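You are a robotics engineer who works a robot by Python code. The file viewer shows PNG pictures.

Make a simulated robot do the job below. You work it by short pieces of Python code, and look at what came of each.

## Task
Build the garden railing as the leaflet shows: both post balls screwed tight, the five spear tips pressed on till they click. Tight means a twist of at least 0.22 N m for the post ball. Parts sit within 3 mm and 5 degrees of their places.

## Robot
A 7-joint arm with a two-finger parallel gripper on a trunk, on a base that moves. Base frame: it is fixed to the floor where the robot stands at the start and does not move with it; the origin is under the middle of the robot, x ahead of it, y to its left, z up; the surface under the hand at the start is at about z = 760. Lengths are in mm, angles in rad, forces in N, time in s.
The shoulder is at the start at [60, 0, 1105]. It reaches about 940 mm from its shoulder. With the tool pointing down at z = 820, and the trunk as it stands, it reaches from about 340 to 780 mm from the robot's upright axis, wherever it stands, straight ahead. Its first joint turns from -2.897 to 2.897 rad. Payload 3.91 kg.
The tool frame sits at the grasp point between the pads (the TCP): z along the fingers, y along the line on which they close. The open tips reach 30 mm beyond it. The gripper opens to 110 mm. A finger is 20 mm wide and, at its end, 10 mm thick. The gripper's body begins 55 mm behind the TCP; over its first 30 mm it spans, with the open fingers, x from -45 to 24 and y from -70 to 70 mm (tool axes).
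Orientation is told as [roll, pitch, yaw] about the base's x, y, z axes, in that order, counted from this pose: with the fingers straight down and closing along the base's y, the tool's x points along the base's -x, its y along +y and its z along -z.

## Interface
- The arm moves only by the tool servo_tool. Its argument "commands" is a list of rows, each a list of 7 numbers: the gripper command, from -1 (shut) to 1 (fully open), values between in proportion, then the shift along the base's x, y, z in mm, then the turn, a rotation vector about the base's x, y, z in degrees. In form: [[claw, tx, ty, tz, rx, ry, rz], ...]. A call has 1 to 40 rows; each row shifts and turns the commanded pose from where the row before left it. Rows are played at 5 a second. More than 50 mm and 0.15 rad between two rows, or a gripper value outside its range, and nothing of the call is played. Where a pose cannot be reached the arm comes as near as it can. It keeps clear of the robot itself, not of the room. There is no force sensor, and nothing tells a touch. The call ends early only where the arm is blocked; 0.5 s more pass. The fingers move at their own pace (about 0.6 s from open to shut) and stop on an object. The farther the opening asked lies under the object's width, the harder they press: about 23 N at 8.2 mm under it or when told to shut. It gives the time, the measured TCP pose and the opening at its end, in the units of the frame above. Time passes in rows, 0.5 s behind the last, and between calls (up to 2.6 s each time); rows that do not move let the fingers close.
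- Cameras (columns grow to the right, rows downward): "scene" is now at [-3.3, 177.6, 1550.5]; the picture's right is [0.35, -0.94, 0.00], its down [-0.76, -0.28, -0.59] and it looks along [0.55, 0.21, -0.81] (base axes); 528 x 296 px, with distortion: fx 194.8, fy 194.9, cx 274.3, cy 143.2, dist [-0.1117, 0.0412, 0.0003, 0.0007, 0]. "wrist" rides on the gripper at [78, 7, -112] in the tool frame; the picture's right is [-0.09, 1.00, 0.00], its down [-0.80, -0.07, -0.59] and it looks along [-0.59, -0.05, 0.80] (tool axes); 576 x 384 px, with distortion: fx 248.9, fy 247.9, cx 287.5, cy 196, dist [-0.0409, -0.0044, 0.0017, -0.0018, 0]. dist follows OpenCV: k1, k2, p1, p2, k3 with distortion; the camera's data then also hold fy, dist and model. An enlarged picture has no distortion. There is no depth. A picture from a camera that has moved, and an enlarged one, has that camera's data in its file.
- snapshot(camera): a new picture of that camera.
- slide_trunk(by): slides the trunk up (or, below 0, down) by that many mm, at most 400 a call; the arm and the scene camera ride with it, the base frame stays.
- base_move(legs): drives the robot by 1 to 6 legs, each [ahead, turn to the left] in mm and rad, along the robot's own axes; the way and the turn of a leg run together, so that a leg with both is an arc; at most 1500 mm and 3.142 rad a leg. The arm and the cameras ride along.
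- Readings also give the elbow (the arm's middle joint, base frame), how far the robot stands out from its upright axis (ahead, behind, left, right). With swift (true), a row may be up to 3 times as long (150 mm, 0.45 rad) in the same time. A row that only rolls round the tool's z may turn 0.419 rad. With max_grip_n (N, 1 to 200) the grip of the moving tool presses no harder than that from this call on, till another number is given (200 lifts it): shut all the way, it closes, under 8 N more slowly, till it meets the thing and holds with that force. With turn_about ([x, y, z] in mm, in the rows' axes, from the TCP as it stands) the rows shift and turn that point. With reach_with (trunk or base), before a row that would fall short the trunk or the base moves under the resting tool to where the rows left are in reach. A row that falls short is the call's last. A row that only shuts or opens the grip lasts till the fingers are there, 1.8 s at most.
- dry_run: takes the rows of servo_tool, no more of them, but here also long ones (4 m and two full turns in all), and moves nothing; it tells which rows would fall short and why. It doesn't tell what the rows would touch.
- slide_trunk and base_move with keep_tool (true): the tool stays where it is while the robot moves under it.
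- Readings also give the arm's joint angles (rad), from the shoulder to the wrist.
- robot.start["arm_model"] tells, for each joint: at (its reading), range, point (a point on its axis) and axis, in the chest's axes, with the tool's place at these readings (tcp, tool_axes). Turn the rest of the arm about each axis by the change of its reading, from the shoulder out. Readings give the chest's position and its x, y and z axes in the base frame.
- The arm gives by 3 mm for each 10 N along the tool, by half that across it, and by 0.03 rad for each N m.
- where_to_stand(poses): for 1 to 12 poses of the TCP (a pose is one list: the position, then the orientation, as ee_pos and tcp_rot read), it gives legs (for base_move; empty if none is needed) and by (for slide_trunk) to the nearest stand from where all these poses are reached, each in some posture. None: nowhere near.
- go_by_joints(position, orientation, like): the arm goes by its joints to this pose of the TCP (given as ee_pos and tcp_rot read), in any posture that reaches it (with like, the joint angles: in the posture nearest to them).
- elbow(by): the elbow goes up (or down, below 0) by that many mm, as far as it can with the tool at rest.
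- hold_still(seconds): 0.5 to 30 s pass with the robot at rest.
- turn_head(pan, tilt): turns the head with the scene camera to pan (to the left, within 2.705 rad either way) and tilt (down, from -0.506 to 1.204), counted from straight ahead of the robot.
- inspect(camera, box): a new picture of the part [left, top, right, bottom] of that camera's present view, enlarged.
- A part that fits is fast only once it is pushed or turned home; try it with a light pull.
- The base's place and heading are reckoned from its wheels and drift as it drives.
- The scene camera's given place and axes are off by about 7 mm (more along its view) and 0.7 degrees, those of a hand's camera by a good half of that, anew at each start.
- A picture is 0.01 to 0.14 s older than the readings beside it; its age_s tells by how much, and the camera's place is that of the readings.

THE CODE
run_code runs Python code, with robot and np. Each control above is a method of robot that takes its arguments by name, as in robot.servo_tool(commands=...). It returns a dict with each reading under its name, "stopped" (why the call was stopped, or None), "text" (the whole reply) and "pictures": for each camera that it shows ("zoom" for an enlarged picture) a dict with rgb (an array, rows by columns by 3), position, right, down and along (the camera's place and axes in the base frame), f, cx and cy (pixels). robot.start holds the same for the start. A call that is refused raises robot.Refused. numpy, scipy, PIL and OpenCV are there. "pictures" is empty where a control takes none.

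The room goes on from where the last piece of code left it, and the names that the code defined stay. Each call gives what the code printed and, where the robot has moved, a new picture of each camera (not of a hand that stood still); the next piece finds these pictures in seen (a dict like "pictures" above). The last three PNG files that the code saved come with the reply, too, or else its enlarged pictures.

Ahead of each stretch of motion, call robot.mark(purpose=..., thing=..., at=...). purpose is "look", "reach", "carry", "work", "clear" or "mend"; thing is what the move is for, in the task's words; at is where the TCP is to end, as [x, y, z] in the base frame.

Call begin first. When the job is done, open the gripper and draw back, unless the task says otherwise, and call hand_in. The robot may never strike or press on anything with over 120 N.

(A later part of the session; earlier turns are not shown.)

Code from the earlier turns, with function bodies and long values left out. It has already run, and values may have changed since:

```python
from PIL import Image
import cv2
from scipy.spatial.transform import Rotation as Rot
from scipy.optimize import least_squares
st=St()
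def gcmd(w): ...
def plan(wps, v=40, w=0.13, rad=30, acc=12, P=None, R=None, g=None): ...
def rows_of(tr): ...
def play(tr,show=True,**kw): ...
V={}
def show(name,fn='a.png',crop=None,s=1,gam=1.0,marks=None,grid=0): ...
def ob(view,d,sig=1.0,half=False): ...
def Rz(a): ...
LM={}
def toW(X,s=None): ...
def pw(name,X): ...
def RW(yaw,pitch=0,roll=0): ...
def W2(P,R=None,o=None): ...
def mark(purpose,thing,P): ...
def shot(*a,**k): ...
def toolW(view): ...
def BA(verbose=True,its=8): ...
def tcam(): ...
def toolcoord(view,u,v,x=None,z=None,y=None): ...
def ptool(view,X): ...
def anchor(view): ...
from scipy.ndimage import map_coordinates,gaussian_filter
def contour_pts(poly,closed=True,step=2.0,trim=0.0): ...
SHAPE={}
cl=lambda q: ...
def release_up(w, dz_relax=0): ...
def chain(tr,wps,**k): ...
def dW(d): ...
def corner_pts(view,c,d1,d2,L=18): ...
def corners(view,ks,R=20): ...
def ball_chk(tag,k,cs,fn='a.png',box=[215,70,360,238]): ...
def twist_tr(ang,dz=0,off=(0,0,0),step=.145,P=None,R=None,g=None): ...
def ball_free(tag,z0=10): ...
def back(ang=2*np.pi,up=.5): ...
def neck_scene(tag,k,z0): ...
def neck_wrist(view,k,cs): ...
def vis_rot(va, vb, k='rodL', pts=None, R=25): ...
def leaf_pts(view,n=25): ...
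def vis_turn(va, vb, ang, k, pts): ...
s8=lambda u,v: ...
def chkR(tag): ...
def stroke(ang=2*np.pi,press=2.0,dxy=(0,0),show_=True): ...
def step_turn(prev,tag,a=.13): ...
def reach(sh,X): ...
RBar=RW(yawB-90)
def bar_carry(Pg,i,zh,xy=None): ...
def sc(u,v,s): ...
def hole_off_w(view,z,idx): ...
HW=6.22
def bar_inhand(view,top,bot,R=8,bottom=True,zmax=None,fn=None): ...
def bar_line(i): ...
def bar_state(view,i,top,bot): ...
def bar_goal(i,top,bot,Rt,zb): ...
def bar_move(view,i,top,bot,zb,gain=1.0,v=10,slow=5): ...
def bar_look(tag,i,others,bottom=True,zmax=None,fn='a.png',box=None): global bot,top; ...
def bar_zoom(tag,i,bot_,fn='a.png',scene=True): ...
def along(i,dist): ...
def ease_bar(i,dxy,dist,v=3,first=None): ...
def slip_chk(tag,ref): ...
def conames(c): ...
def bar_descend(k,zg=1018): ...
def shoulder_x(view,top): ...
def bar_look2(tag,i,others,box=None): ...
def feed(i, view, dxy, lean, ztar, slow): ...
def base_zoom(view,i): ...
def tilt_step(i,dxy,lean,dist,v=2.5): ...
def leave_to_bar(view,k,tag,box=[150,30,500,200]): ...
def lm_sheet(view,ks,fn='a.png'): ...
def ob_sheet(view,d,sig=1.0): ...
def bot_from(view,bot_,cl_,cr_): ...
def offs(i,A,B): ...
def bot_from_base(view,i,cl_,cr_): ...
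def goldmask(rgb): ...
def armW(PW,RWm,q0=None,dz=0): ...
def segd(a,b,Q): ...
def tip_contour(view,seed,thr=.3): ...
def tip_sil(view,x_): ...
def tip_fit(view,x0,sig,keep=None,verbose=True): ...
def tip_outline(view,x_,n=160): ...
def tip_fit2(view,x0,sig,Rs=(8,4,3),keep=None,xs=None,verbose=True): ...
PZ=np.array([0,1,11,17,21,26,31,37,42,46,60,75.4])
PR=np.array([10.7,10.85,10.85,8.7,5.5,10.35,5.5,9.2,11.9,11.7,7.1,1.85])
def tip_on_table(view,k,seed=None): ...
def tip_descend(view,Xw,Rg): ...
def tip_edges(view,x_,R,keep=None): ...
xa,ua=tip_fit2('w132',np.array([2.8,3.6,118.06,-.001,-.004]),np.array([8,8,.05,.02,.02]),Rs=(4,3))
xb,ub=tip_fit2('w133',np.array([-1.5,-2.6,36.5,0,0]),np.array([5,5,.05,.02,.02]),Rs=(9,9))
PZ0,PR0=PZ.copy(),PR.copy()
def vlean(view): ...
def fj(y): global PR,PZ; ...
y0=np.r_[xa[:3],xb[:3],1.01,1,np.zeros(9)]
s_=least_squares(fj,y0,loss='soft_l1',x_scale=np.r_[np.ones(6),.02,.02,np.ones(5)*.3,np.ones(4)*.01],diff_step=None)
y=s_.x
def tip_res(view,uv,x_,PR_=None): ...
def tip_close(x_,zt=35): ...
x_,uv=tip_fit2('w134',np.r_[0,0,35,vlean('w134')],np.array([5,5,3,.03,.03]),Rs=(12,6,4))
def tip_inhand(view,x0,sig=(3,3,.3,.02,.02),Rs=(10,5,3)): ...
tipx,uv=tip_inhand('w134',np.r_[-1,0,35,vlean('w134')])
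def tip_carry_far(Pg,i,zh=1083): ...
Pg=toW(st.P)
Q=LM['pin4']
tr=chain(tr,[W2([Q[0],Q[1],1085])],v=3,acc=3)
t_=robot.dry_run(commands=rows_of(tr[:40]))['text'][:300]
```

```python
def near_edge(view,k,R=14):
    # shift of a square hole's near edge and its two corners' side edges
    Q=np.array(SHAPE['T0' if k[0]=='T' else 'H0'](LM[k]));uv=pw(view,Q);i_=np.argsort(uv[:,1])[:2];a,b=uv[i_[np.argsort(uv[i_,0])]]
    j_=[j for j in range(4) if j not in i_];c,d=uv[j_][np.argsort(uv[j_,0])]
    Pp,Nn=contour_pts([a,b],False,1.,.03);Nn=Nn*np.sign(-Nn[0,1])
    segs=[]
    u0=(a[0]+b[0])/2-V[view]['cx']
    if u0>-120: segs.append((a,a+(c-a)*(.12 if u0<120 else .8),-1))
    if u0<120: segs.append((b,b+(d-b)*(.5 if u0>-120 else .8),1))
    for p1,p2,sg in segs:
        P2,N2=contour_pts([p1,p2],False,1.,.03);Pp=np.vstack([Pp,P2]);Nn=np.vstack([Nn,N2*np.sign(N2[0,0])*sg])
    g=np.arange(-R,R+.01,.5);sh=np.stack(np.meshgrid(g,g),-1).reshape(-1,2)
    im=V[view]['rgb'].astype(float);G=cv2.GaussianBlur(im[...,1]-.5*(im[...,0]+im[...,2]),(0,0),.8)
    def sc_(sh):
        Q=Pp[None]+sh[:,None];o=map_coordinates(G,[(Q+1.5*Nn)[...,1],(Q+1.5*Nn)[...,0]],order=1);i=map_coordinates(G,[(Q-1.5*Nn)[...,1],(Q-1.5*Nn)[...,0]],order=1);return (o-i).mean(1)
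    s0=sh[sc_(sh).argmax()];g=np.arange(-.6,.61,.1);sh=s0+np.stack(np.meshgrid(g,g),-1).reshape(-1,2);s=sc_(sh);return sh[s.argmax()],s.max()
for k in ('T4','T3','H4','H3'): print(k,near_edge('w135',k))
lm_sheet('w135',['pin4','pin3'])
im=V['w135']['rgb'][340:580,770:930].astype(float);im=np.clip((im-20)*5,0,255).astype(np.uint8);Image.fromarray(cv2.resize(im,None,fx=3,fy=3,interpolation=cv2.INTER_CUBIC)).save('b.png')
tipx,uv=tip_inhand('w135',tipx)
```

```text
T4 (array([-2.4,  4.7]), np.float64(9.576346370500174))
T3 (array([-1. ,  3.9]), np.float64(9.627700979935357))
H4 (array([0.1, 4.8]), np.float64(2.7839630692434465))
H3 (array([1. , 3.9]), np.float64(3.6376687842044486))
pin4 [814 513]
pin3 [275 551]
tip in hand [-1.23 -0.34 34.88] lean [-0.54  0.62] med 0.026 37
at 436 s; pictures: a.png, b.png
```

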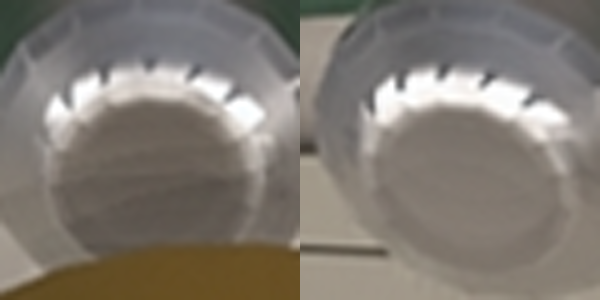

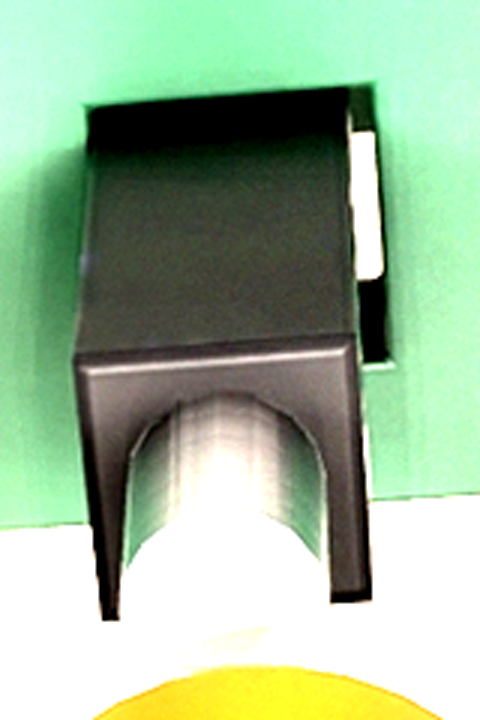

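```python
def edges_ob(view,ks,sig=1.3):
    for k in ks:
        q=pw(view,LM[k]);H_,W_=V[view]['rgb'].shape[:2]
        if not(70<q[0]<W_-70 and 70<q[1]<H_-70): continue
        sh,s=near_edge(view,k);print(' ',k,sh.round(1),round(s,1),end='')
        if s>2: ob(view,{k:q+sh+[0,-.7]},sig)
    print()
def tip_state(view,i,tipx):
    Pt,Rt=toolW(view);Bt=Pt+Rt@tipx[:3];a=Rt@np.r_[tipx[3:],-1];Q=LM['pin%d'%i];T_,dl=bar_line(i);Qc=T_+dl*(Q[2]-T_[2])/dl[2]
    print('socket z above pin top',(Bt[2]-Q[2]).round(1),'off pin',(Bt-Q)[:2].round(2),'off hole line',(Bt-Qc)[:2].round(2),'lean',np.degrees(a[:2]/a[2]-dl[:2]/dl[2]).round(2),'z-cmd',(Pt-toW(st.P))[2].round(1))
    return Pt,Rt,Bt,Q+.3*(Qc-Q)
def tip_move(view,i,tipx,h,gain=.8):
    Pt,Rt,Bt,Q=tip_state(view,i,tipx);a=Rt@np.r_[tipx[3:],-1];a/=np.linalg.norm(a);up_=-bar_line(i)[1];rv=np.cross(a,up_)*.8
    if np.linalg.norm(rv)<np.radians(.7): rv*=0
    Rn=Rot.from_rotvec(rv).as_matrix()@Rt;d=Q+[0,0,h]-Rn@tipx[:3]-Pt;d[:2]*=gain
    P1=st.P+dW(d);R1=Rot.from_rotvec(dW(rv)).as_matrix()@st.R
    tr=plan([(P1+[0,0,-d[2]*.5],R1),(P1+[0,0,4],R1)],v=10,acc=4,rad=2);return chain(tr,[(P1,R1)],v=2.5,acc=2.5)
ob_sheet('w135',{'pin4':(152,185),'pin3':(170,188)},1.0);edges_ob('w135',['T4','T3','H4','H3']);BA(True,4)
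print({k:(LM[k]-np.r_[LM['T'+k[-1]][:2],0]).round(2) for k in LM if k.startswith('pin')})
play(tip_move('w135',4,tipx,4))
shot('w136','wrist',[150,60,350,250],sc=6);edges_ob('w136',['T4','T3','H4','H3']);BA(False,4)
tipx,uv=tip_inhand('w136',tipx);tip_state('w136',4,tipx)
def tip_show(view,i,fn='a.png',ks=()):
    Q=LM['pin%d'%i];sq=np.array([[1,1],[1,-1],[-1,-1],[-1,1]])*HW@Rz(np.radians(7.7))[:2,:2].T
    show(view,fn,s=.9,gam=.7,marks=[pw(view,LM[k]) for k in ks]+[pw(view,cl(np.c_[Q[:2]+sq,np.full(4,Q[2]-14.9)])),tip_outline(view,tipx)[0]]+[pw(view,cl(SHAPE['T0'](LM['T%d'%j]))) for j in (i,)])
tip_show('w136',4,ks=['pin3'])
```

```text
T4 [-2.4  4.7] 9.6  T3 [-1.   3.9] 9.6  H4 [0.1 4.8] 2.8  H3 [1.  3.9] 3.6
scene [-1.16  0.17 -0.05] [ 5.84  1.25 10.36] +- [0.05 0.05 0.05] [0.77 0.74 0.75]
wrist [-0.03  0.11 -0.09] [-1.79 -1.71 -0.35] +- [0.03 0.04 0.05] [0.22 0.22 0.39]
stand 12 [-1.77  2.92] 0.81 rms {'w126': 0.0, 'w127': 0.0, 'w128': 1.1, 'w130': 2.0, 'w131': 1.5, 'w135': 1.5}
big [(('w130', 'pin3'), [3.6, 1.2])]
{'pin4': array([   0.93,   -0.75, 1020.25]), 'pin3': array([   0.63,   -1.09, 1020.25]), 'pin2': array([  -0.19,   -0.84, 1020.27])}
socket z above pin top 30.6 off pin [-2.4   1.57] off hole line [-1.04  0.52] lean [0.92 0.65] z-cmd 0.7
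t 437.3 stop None ee [243.8, 564.8, 1059.5] rot [0.002, -0.01, 0.506] open 21.7 
  q [-0.798, 0.29, 0.173, 2.187, -0.093, 0.663, 1.045] base [150.5, 145.4, 0.52] chest [149.7, 146.2, 1163.5]
  meas-cmd [-4.52  2.2   1.1 ] [-0.37  0.05  0.03]
  T4 [0.3 4.2] 10.7  T3 [1.6 3.7] 9.0  H4 [1.  3.5] 4.1  H3 [1.5 2.8] 4.1
tip in hand [-1.18 -0.33 34.84] lean [-0.4   0.61] med 0.024 36
socket z above pin top 4.2 off pin [-0.81  2.2 ] off hole line [0.55 1.15] lean [-0.    0.25] z-cmd 0.9
at 437 s; pictures: scene, wrist, a.png
```

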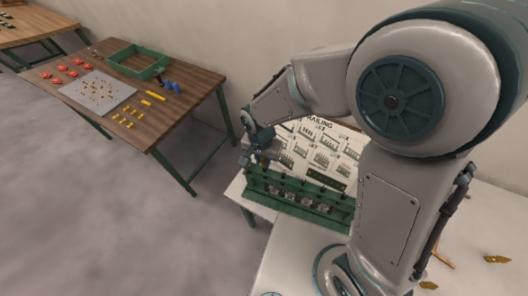

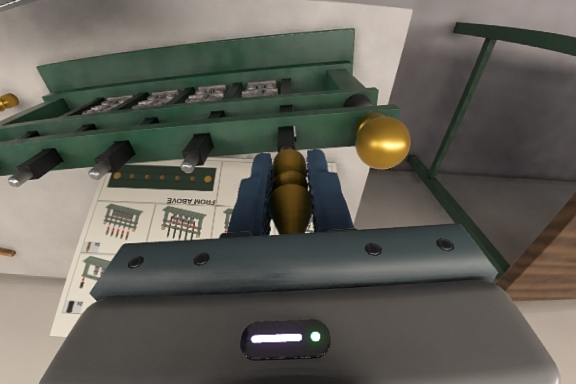

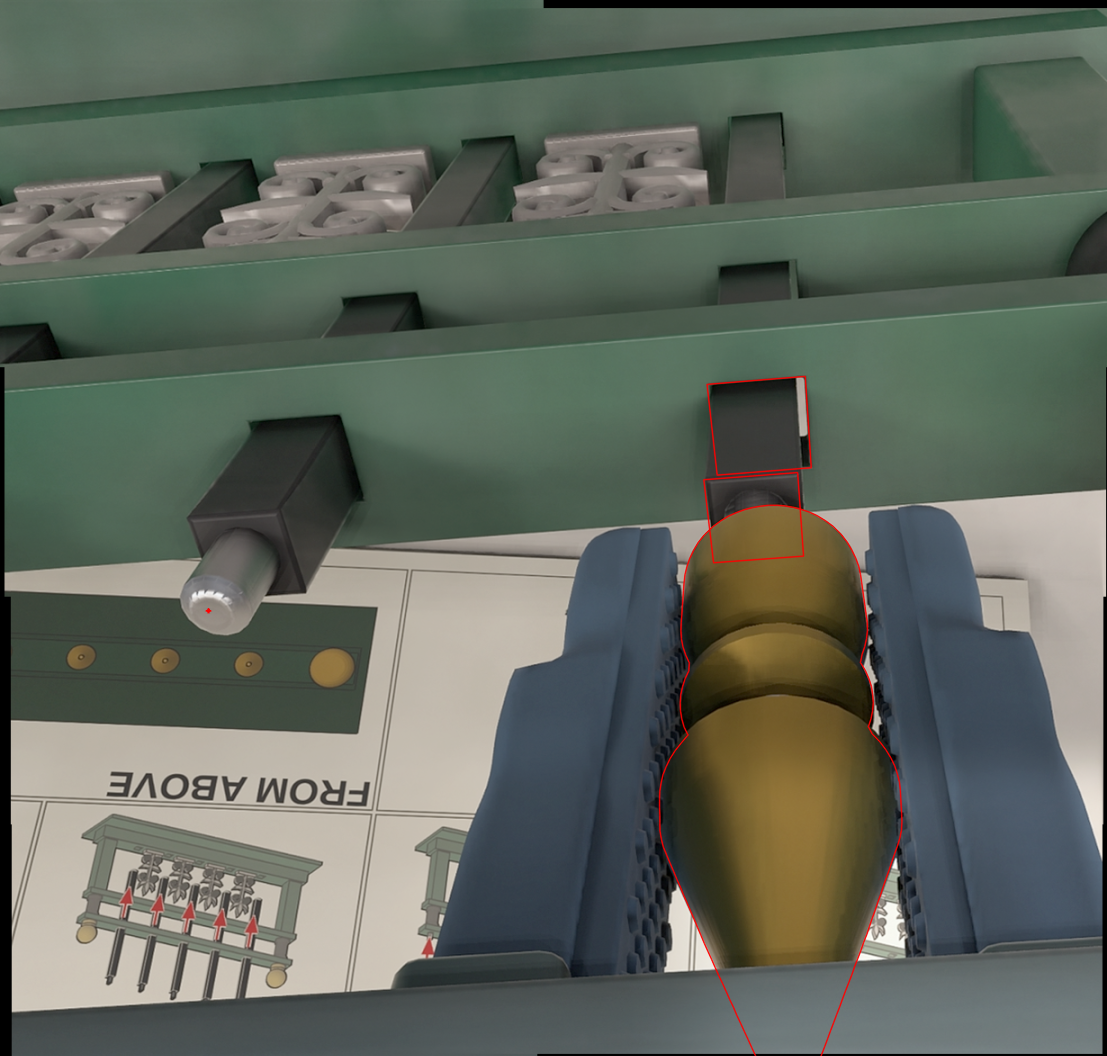

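```python
r=ease_bar(4,(0.4,-1.55),11,v=2.5)
def tip_look(tag,i,ks,box=[150,60,350,250],fn='a.png',pins=()):
    global tipx
    v_='w'+tag;shot(v_,'wrist',box,sc=6);edges_ob(v_,ks);BA(False,4)
    tipx,uv=tip_inhand(v_,tipx,sig=(3,3,.05,.02,.02));o=tip_state(v_,i,tipx)
    if fn: tip_show(v_,i,fn,pins)
    return o
tip_look('137',4,['T4','T3','H4','H3'],pins=['pin3'])
```

```text
t 439.0 stop None ee [246.0, 563.6, 1049.8] rot [0.004, -0.01, 0.508] open 21.7 
  q [-0.796, 0.309, 0.171, 2.203, -0.098, 0.628, 1.045] base [150.5, 145.4, 0.52] chest [149.6, 146.7, 1162.4]
  meas-cmd [-3.32  2.31  2.4 ] [-0.27  0.11  0.15]
  T4 [3.  6.5] 11.0  T3 [3.  6.4] 9.8  H4 [2.2 4.6] 3.1  H3 [3.1 3.9] 4.3
tip in hand [-0.49 -0.15 34.84] lean [-1.4   0.34] med 0.019 38
socket z above pin top -5.8 off pin [-1.74  0.17] off hole line [-0.39 -0.88] lean [ 1.09 -0.02] z-cmd 1.9
at 439 s; pictures: scene, wrist, a.png
```

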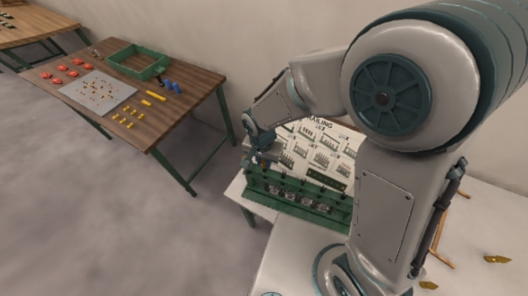

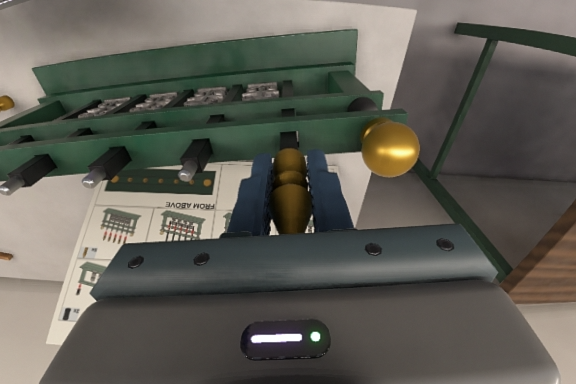

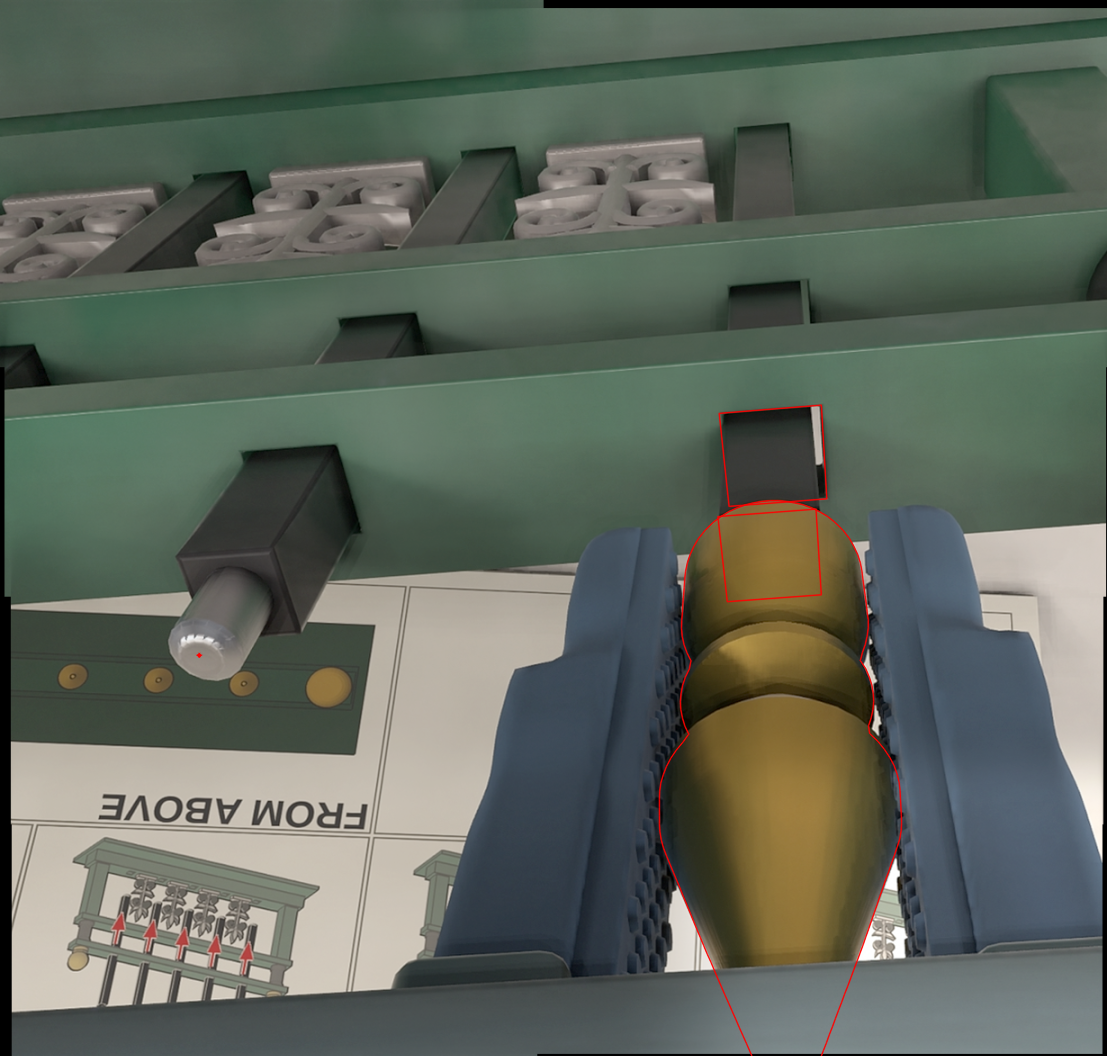

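```python
mark('work','spear tip',toW(st.P)+[0,0,-9])
play(plan([(st.P+dW([0.2,0.2,0])+along(4,11),)],v=3,acc=3))
tip_look('138',4,['T4','T3','H4','H3'],pins=['pin3'])
```

```text
t 439.9 stop None ee [244.4, 564.3, 1044.3] rot [0.005, -0.014, 0.509] open 21.7 
  q [-0.805, 0.325, 0.166, 2.203, -0.106, 0.609, 1.058] base [150.5, 145.4, 0.518] chest [150.1, 146.0, 1162.2]
  meas-cmd [-5.1   2.77  7.9 ] [-0.11 -0.06  0.2 ]
  T4 [-7.2 -1.1] 9.7  T3 [-8.2 -0.8] 10.1  H4 [1.7 0.4] 2.9  H3 [-4.   0.2] 4.5
tip in hand [ 0.03 -0.16 34.84] lean [-2.11  0.34] med 0.016 38
socket z above pin top -12.3 off pin [-1.79  1.38] off hole line [-0.43  0.34] lean [1.53 0.06] z-cmd 6.4
at 440 s; pictures: scene, wrist, a.png
```

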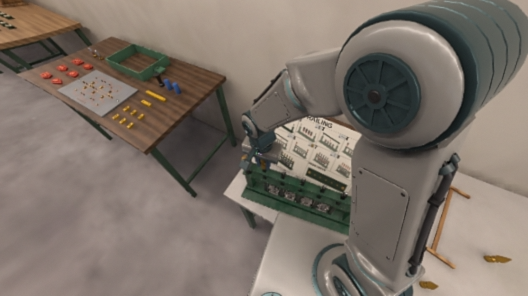

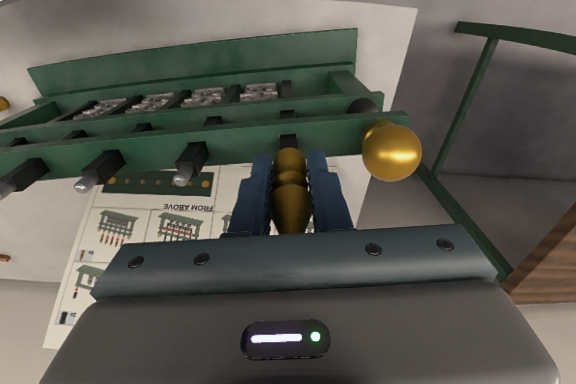

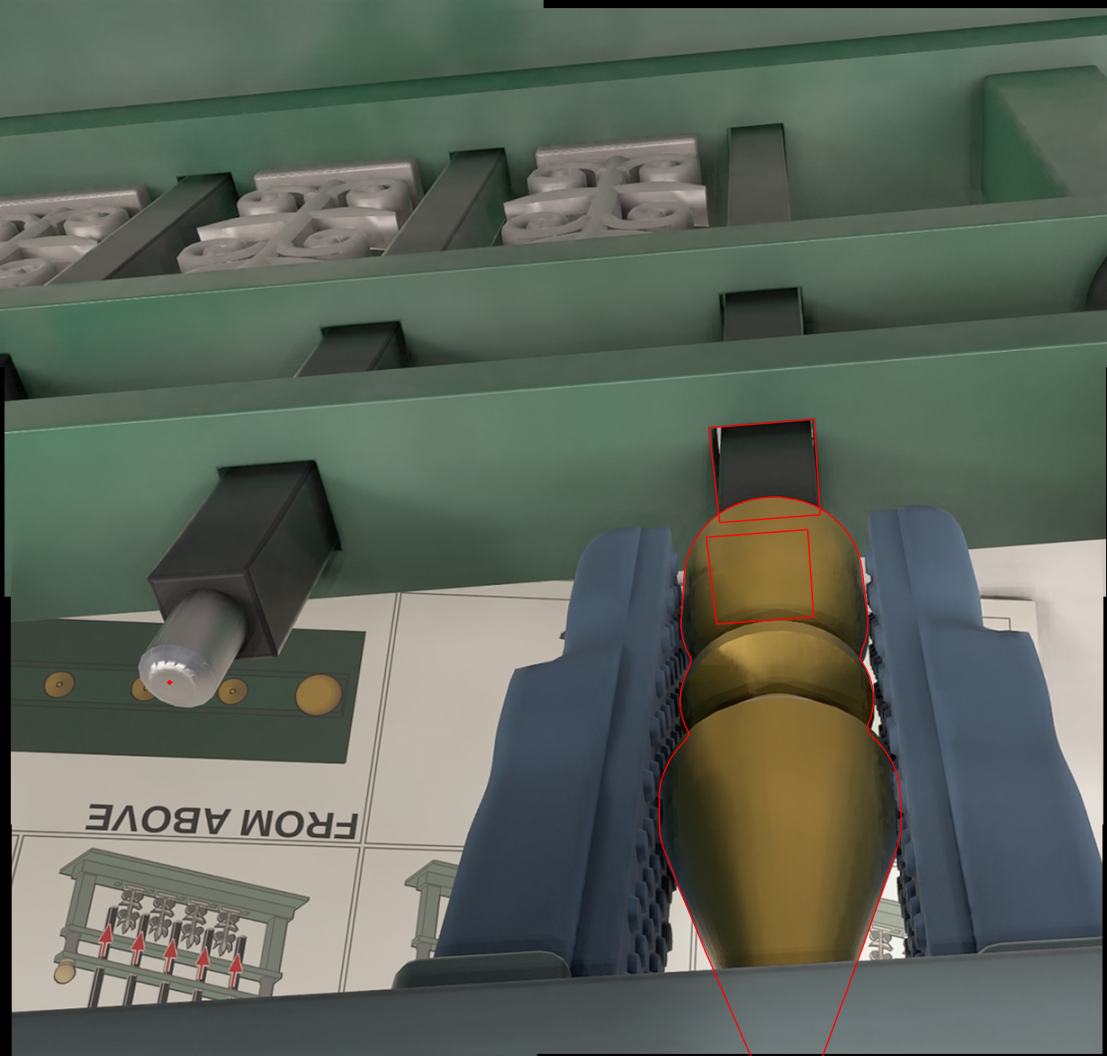

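```python
play(plan([(st.P+dW([-0.5,0,0])+along(4,6),)],v=2,acc=2))
tip_look('139',4,['T4','T3','H4','H3'],pins=['pin3'])
```

```text
t 441.0 stop None ee [244.0, 564.0, 1041.7] rot [0.009, -0.017, 0.505] open 22.3 
  q [-0.806, 0.33, 0.162, 2.208, -0.11, 0.597, 1.061] base [150.5, 145.4, 0.52] chest [150.1, 145.8, 1162.1]
  meas-cmd [-5.07  2.65 11.3 ] [ 0.17 -0.1  -0.02]
  T4 [-8.3 -1.9] 10.2  T3 [-8.7 -1.5] 9.4  H4 [ 0.6 -1.9] 3.1  H3 [-5.1 -1.7] 4.8
tip in hand [-0.66 -0.44 34.84] lean [-4.66  0.5 ] med 0.027 32
socket z above pin top -14.8 off pin [-0.84  1.36] off hole line [0.53 0.33] lean [3.84 0.29] z-cmd 9.9
at 441 s; pictures: scene, wrist, a.png
```

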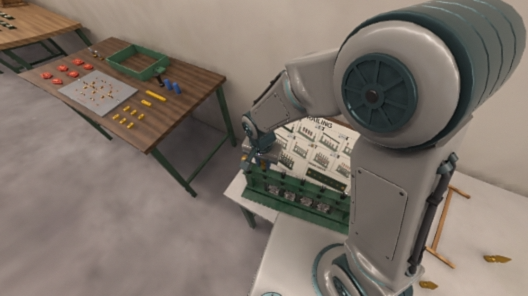

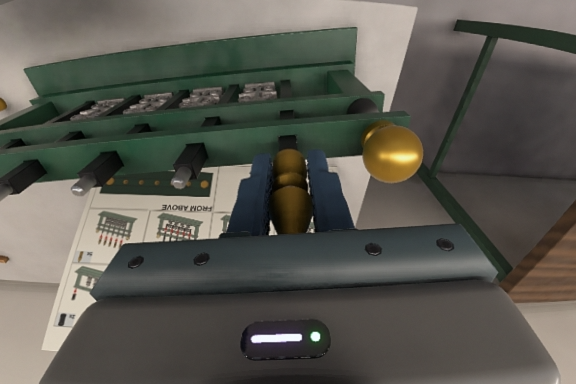

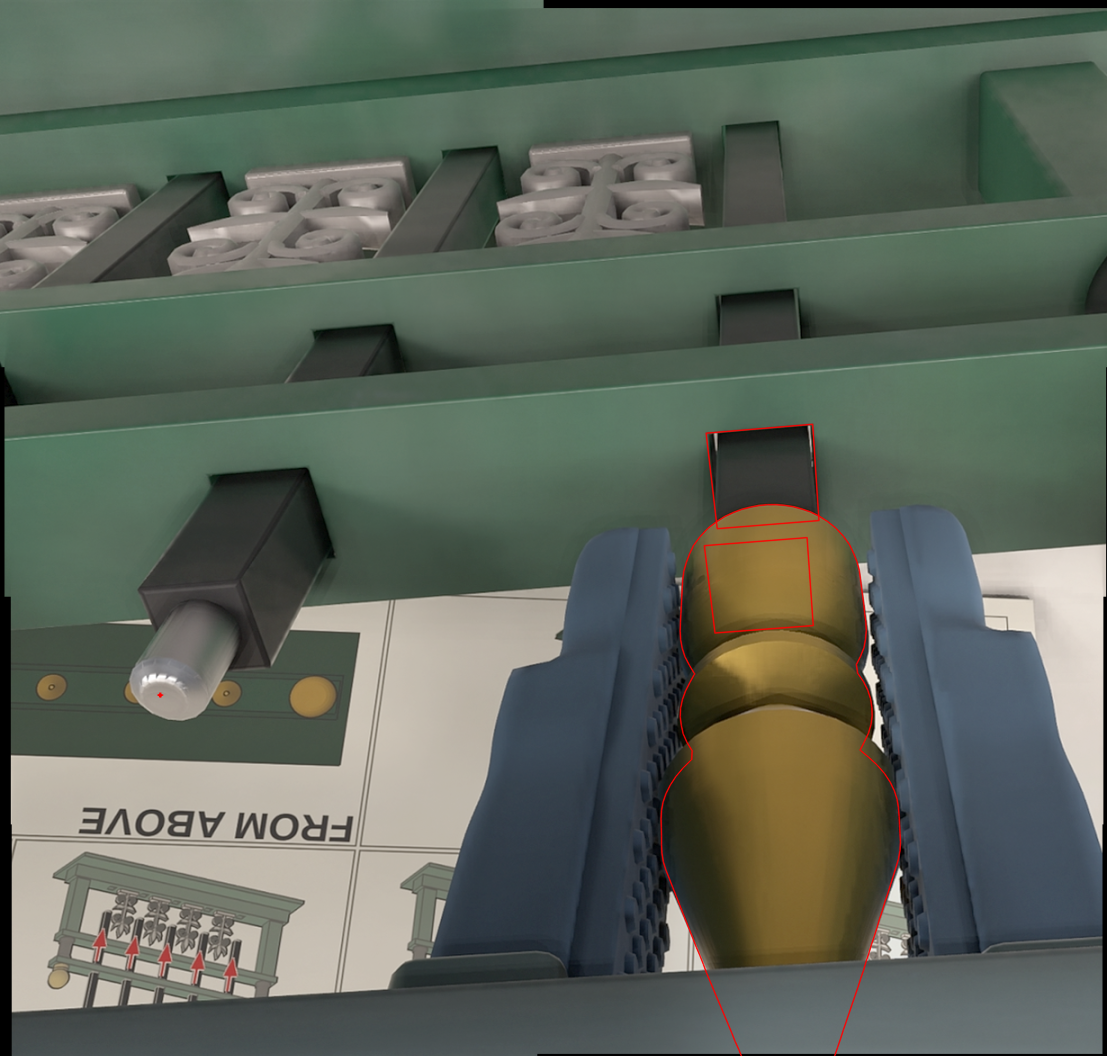

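```python
def tip_track(view,ref,x_):
    # shifts of three sharp arcs (socket rim, disc rim, head) -> slip along and across
    out=[]
    for z_,r_ in((0,10.7),(27,10.4),(40,11)):
        a=np.array([x_[3],x_[4],-1.]);q=ptool(ref,x_[:3]+z_*a+[r_,0,0]);out.append(q)
    return out
tipx=np.r_[0.1,-0.3,32.8,np.radians([-2.0,.4])];tipx,uv=tip_inhand('w139',tipx,sig=(3,3,.05,.02,.02),Rs=(5,3));tip_state('w139',4,tipx)
play(plan([(st.P-along(4,13),)],v=4,acc=4))
tip_look('140',4,['T4','T3','H4','H3'],pins=['pin3'])
```

```text
tip in hand [ 0.1  -0.38 32.8 ] lean [-2.33  0.61] med 0.017 34
socket z above pin top -12.8 off pin [-1.63  1.29] off hole line [-0.27  0.26] lean [1.52 0.09] z-cmd 9.9
t 442.1 stop None ee [244.5, 564.3, 1044.4] rot [0.004, -0.012, 0.507] open 21.9 
  q [-0.803, 0.321, 0.168, 2.201, -0.105, 0.618, 1.056] base [150.5, 145.4, 0.518] chest [150.8, 145.4, 1162.7]
  meas-cmd [-4.49  2.94  1.  ] [-0.22  0.01  0.09]
  T4 [ -5.  -11.6] 9.7  T3 [ -7.3 -11.4] 10.2  H4 [-3.5 -8.5] 5.4  H3 [-3.6 -8.8] 4.6
tip in hand [-0.06 -0.22 32.8 ] lean [-2.76  0.41] med 0.022 32
socket z above pin top -9.2 off pin [-1.53  1.73] off hole line [-0.17  0.7 ] lean [2.31 0.32] z-cmd 0.5
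at 442 s; pictures: scene, wrist, a.png
```

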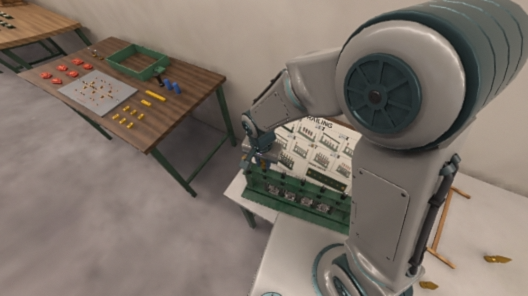

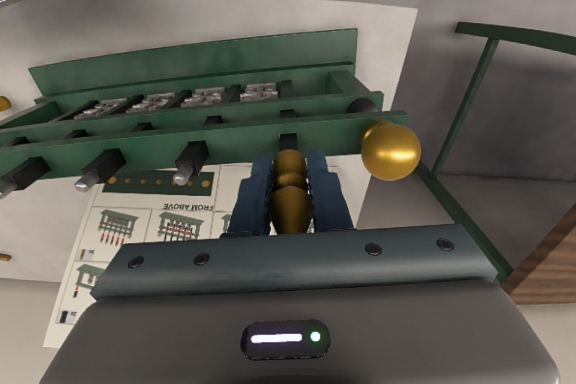

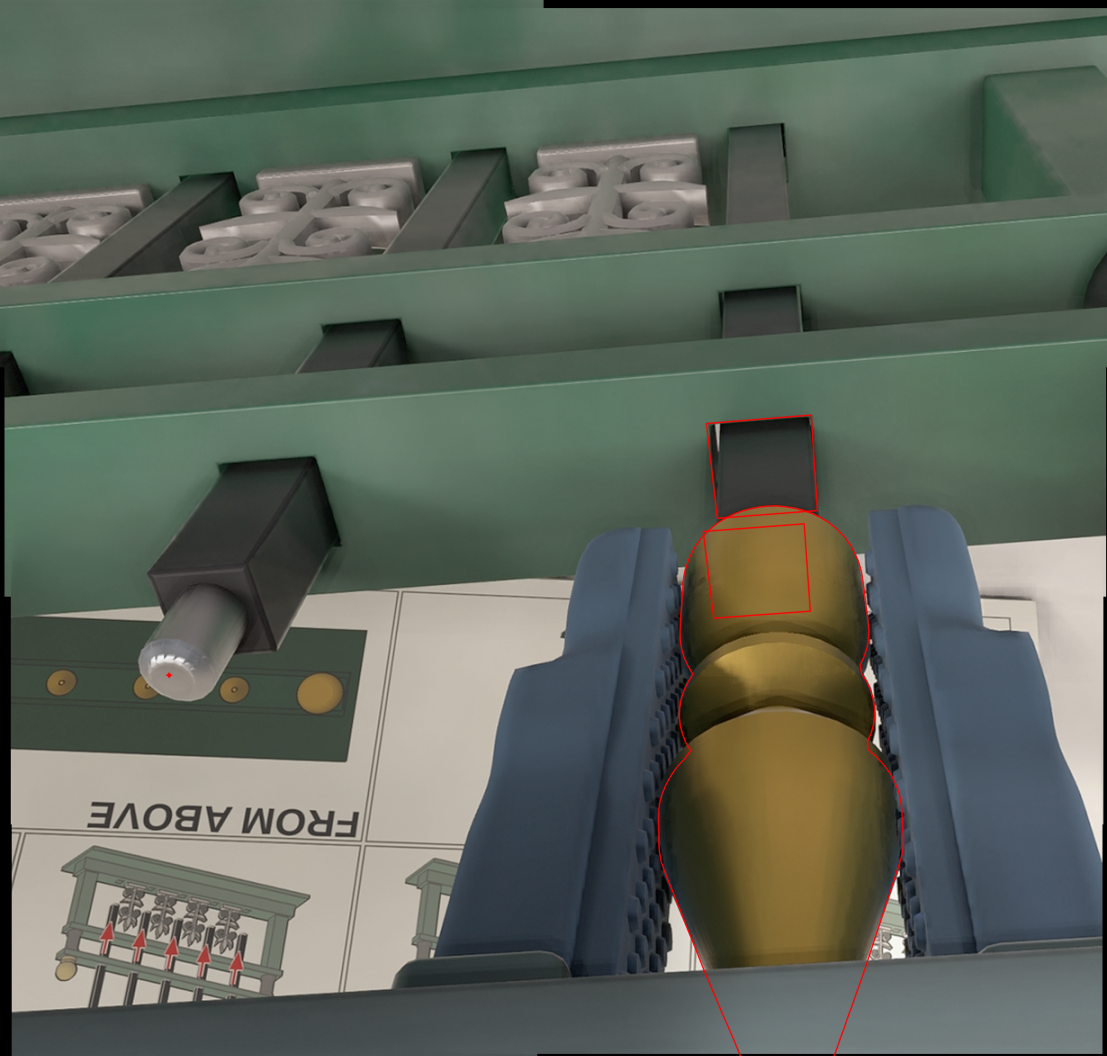

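```python
play(plan([(st.P-along(4,7),)],v=4,acc=4))
tip_look('141',4,['T4','T3','H4','H3'],pins=['pin3'])
show('w141','b.png',crop=(740,380,980,640),s=3,gam=.55)
```

```text
t 442.8 stop None ee [244.5, 565.2, 1051.3] rot [0.004, -0.012, 0.507] open 21.9 
  q [-0.799, 0.305, 0.169, 2.199, -0.099, 0.634, 1.049] base [150.5, 145.4, 0.52] chest [150.8, 145.7, 1162.7]
  meas-cmd [-4.45  3.83  0.9 ] [-0.22  0.01  0.09]
  T4 [-1.7  4.1] 11.2  T3 [-0.4  4.8] 9.3  H4 [-2.   3.7] 5.1  H3 [-0.2  3.8] 4.5
tip in hand [-0.07 -0.21 32.8 ] lean [-2.68  0.38] med 0.019 32
socket z above pin top -2.3 off pin [-1.9   0.95] off hole line [-0.54 -0.08] lean [2.21 0.2 ] z-cmd 0.4
at 443 s; pictures: scene, wrist, a.png, b.png
```

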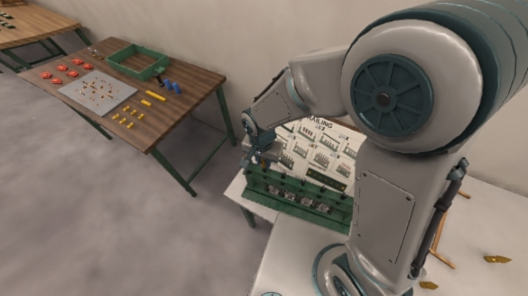

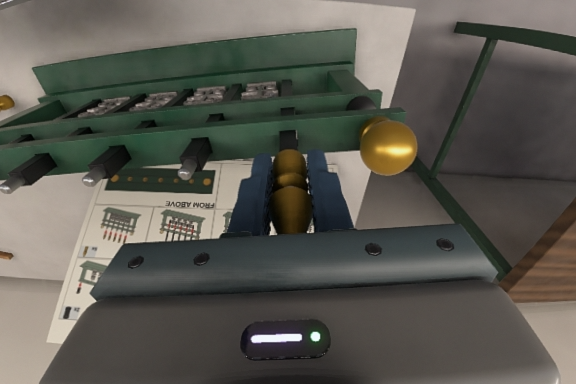

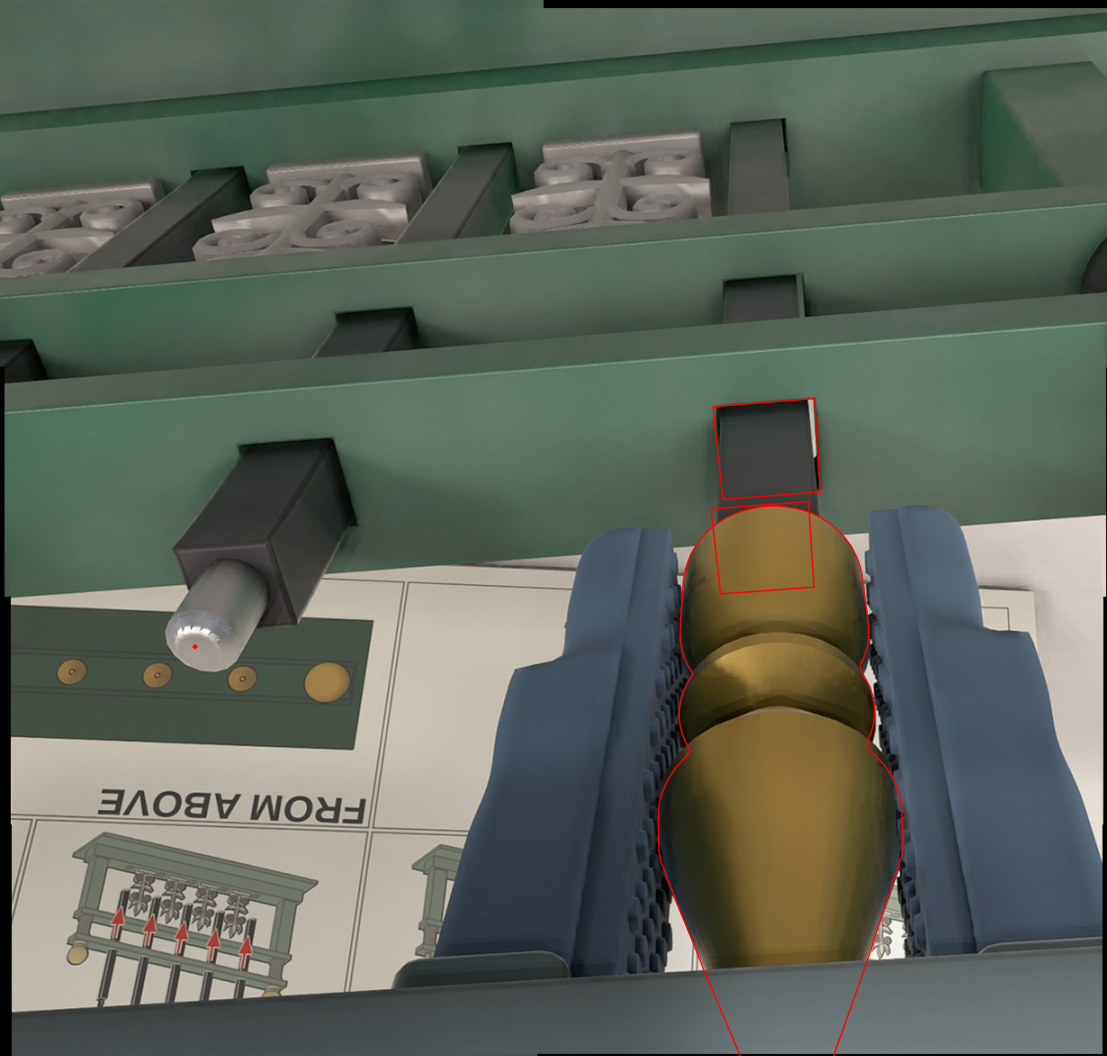

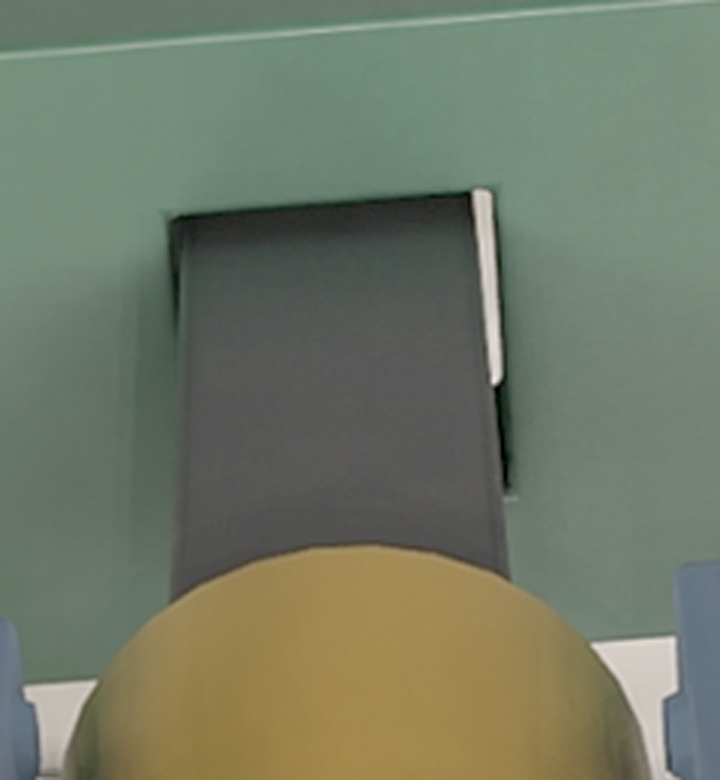

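```python
Image.fromarray(np.hstack([show(v_,None,crop=(780,520,940,600),s=5,gam=.5) for v_ in('w137','w136')])).save('a.png')
for v_ in ('w137','w138','w139','w140','w141'): print(v_,toolW(v_)[0].round(2),V[v_]['cx'],V[v_]['cy'])
```

```text
w137 [ 430.35  436.55 1049.35] 846.9255837988776 844.5020654380328
w138 [ 430.66  437.84 1042.78] 846.9255837988776 844.5020654380328
w139 [ 430.77  437.85 1040.25] 846.9255837988776 844.5020654380328
w140 [ 430.93  438.31 1043.9 ] 846.9255837988776 844.5020654380328
w141 [ 430.54  437.48 1050.77] 846.9255837988776 844.5020654380328
at 443 s; pictures: a.png
```

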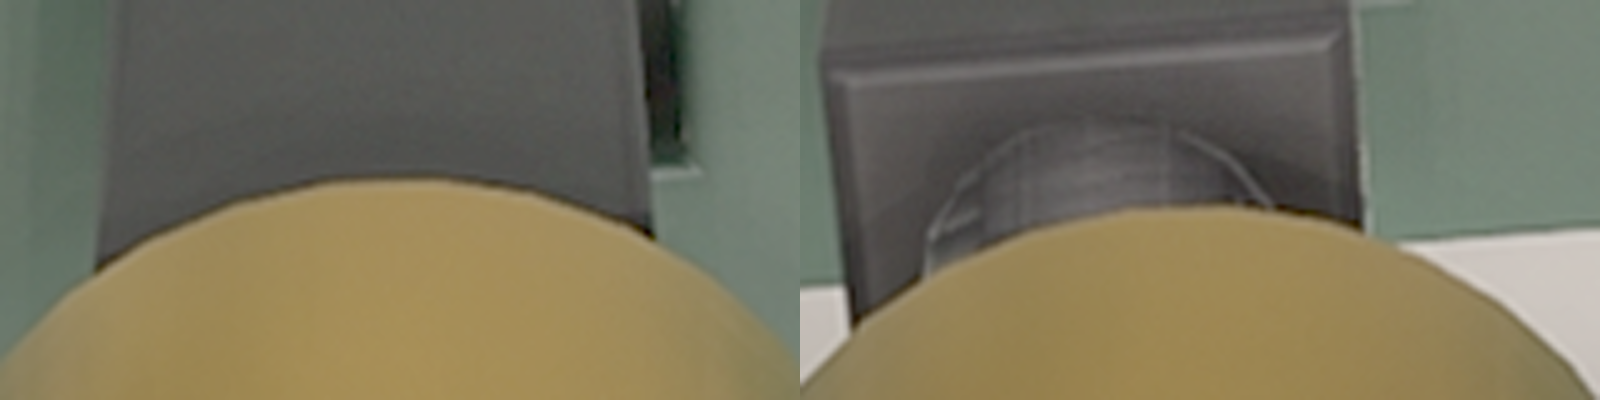

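```python
Rc_,oc_=tcam();c0=np.array([-0.49,-0.15,34.84])
for zt in (33,35,37,39):
    c1=oc_+(c0-oc_)*(zt-oc_[2])/(c0[2]-oc_[2])
    from scipy.optimize import brentq
    g_=brentq(lambda g:ptool('w137',c1+[HW,0,g])[1]-567.3,-5,30)
    print('socket z',zt,'x',c1[0].round(2),'gap',round(g_,2),'shoulder tool z',round(zt+g_,2),'scale',((zt-oc_[2])/(c0[2]-oc_[2])).round(3))
Pt,Rt=toolW('w137');print('shoulder tool z by pose',(Rt.T@(LM['pin4']-[0,0,14.9]-Pt)).round(2))
Pt,Rt=toolW('w136');q_=toolcoord('w136',838,526,z=(Rt.T@(LM['pin4']-[0,0,14.9]-Pt))[2]);print((Pt+Rt@(q_-[HW,0,0])-LM['pin4']).round(2))
```

```text
socket z 33 x 0.52 gap 6.03 shoulder tool z 39.03 scale 0.987
socket z 35 x -0.58 gap 6.29 shoulder tool z 41.29 scale 1.001
socket z 37 x -1.68 gap 6.55 shoulder tool z 43.55 scale 1.015
socket z 39 x -2.77 gap 6.81 shoulder tool z 45.81 scale 1.028
shoulder tool z by pose [-2.09 -0.59 43.99]
[ -0.32   0.53 -14.9 ]
at 443 s; pictures: none, as the robot has not moved
```

```python
PZ=PZ*1.016;PR=PR*1.016;ZT=758.6
play(plan([(st.P+along(4,11.5),)],v=4,acc=4),show=False)
mark('clear','spear tip',toW(st.P)+[0,0,90])
play(release_up(40,1),show=False)
shot('w142','wrist',[150,60,350,250],sc=6);edges_ob('w142',['T4','T3','H4','H3']);BA(False,4)
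x_,uv=tip_fit2('w142',np.r_[0,0,35.2,0,0],np.array([5,5,3,.02,.02]),Rs=(14,8,4));Pt,Rt,Bt,_=tip_state('w142',4,x_)
show('w142','b.png',s=.7,gam=.7,marks=[tip_outline('w142',x_)[0]])
Pa,Ra=anchor('w142');X=LM['tipB'];RB0=RW(0)
mark('reach','spear tip',[X[0],X[1],794])
tr=plan([W2(Pa+[0,0,75]),W2(Pa+[35,-30,100],RBar,44),W2([720,90,1125],RB0),W2([X[0]+22,X[1]-22,1060]),W2([X[0]+18,X[1]-16,910]),W2([X[0]+13,X[1]-10,882],RB0,44)],rad=30,acc=12)
print(len(tr),np.array([toW(a[0]) for a in tr]).round(0).tolist())
t_=robot.dry_run(commands=rows_of(tr[:40]))['text'][:300];print(t_)
```

```text
T4 [ 1.  -2.2] 9.8  T3 [ 0.2 -1.8] 9.2  H4 [ 6.1 -1.8] 3.4  H3 [ 0.7 -1.5] 4.5
tip [ 2.93 -0.24 28.34] lean deg [ 3.87 -0.02] med|res| 0.14 {(0, 0.6): -0.01, (0.6, 15): 0.18, (24, 28): 0.06, (38, 45): -0.05, (45, 55): -0.09, (55, 70): 0.01}
socket z above pin top -8.6 off pin [-5.15  1.2 ] off hole line [-3.78  0.17] lean [-4.23 -1.02] z-cmd 0.1
24 [[430.0, 438.0, 1052.0], [430.0, 438.0, 1075.0], [434.0, 435.0, 1106.0], [452.0, 419.0, 1130.0], [477.0, 393.0, 1139.0], [501.0, 363.0, 1138.0], [526.0, 333.0, 1136.0], [550.0, 303.0, 1135.0], [574.0, 273.0, 1134.0], [598.0, 243.0, 1132.0], [622.0, 212.0, 1131.0], [646.0, 182.0, 1129.0], [670.0, 152.0, 1128.0], [694.0, 122.0, 1127.0], [718.0, 94.0, 1121.0], [742.0, 70.0, 1105.0], [766.0, 48.0, 1084.0], [787.0, 30.0, 1061.0], [793.0, 24.0, 1027.0], [792.0, 26.0, 989.0], [791.0, 27.0, 950.0], [789.0, 30.0, 916.0], [787.0, 33.0, 893.0], [785.0, 35.0, 882.0]]
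every row is in reach
at 444 s; pictures: scene, wrist, b.png
```

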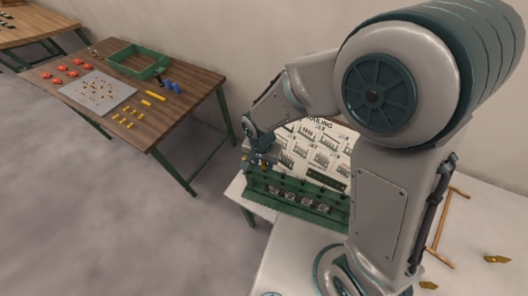

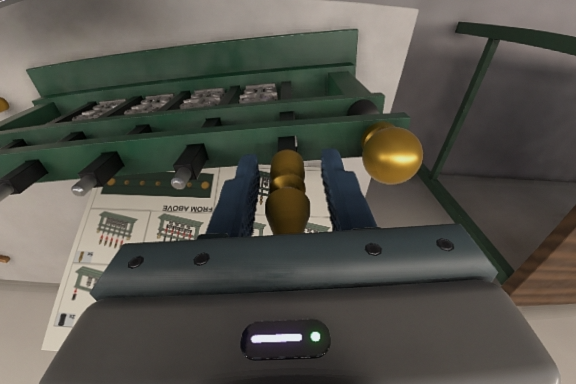

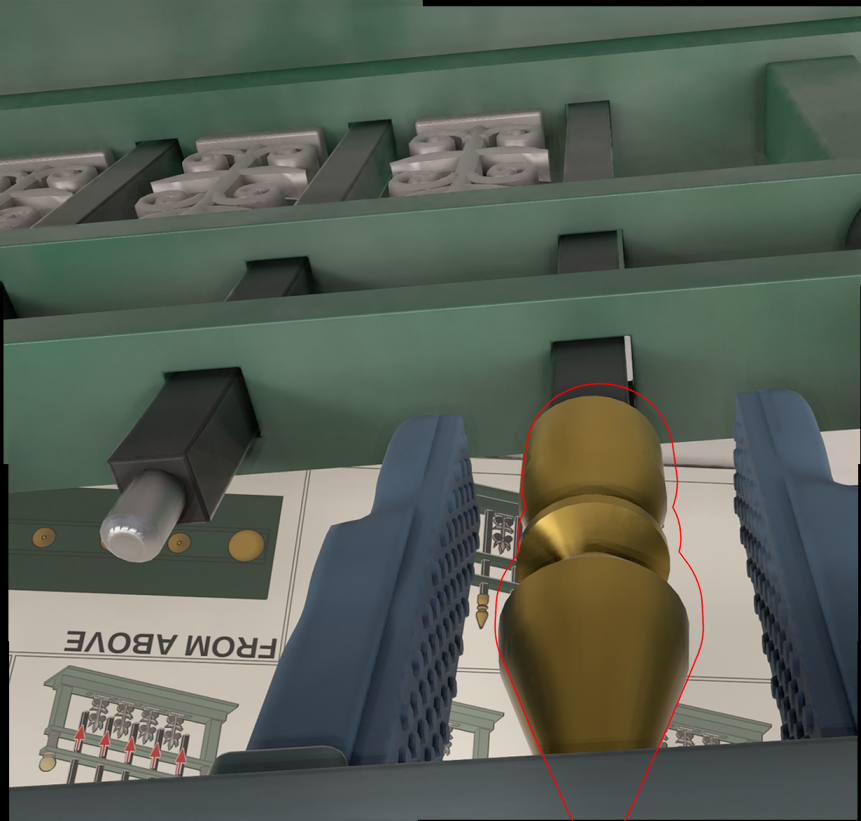

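```python
x_,uv=tip_fit2('w142',np.r_[-2,-1.3,35.2,0,0],np.array([5,5,3,.02,.02]),Rs=(5,3,3));Pt,Rt,Bt,_=tip_state('w142',4,x_)
show('w142','b.png',crop=(680,460,1050,1100),s=1,gam=.7,marks=[tip_outline('w142',x_)[0]])
play(tr);print('elbow',toW(st.r['elbow']))
shot('w143','wrist',[250,60,380,200],sc=5)
def tip_on_table(view,k):
    Pt,Rt=toolW(view);a=Rt.T@[0,0,1.];x0=np.r_[Rt.T@(np.r_[LM[k][:2],ZT]-Pt),a[:2]/-a[2]]
    xs,_=tip_fit(view,x0,np.array([5,5,.05,.002,.002]),verbose=False)
    x_,uv=tip_fit2(view,x0,np.array([8,8,1,.003,.003]),Rs=(5,3,3),xs=xs);Xw=Pt+Rt@x_[:3];print('table frame',Xw.round(2),'hand',Pt.round(1))
    show(view,'a.png',s=1,gam=.8,marks=[tip_outline(view,x_)[0]])
    return Xw,x_,uv
Xw,x_,uv=tip_on_table('w143','tipB')
```

```text
tip [-1.74 -1.75 35.  ] lean deg [-0.42  0.63] med|res| 0.058 {(0, 0.6): 0.01, (0.6, 15): -0.02, (24, 28): -0.0, (38, 45): 0.03, (45, 55): 0.13, (55, 70): -0.03}
socket z above pin top -15.3 off pin [-0.24  0.37] off hole line [ 1.13 -0.65] lean [-0.07  0.22] z-cmd 0.0
t 449.7 stop None ee [722.5, 314.5, 883.4] rot [0.001, 0.004, 0.367] open 43.8 
  q [0.147, 0.915, -0.154, 1.681, 0.23, 0.567, -0.288] base [150.5, 145.4, 0.52] chest [150.9, 145.4, 1162.3]
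  meas-cmd [ 2.18 -1.41  1.4 ] [-0.03  0.23 -0.13]
elbow [ 578.42   84.22 1364.7 ]
tip [ 14.73  12.31 125.  ] lean deg [0.09 0.12] med|res| 0.073 {(0, 0.6): 0.02, (0.6, 15): -0.02, (38, 45): -0.0, (45, 55): -0.04, (55, 70): -0.05, (70, 77): -0.06}
table frame [770.82  45.6  757.6 ] hand [785.9  33.1 882.5]
at 450 s; pictures: scene, wrist, b.png, a.png
```

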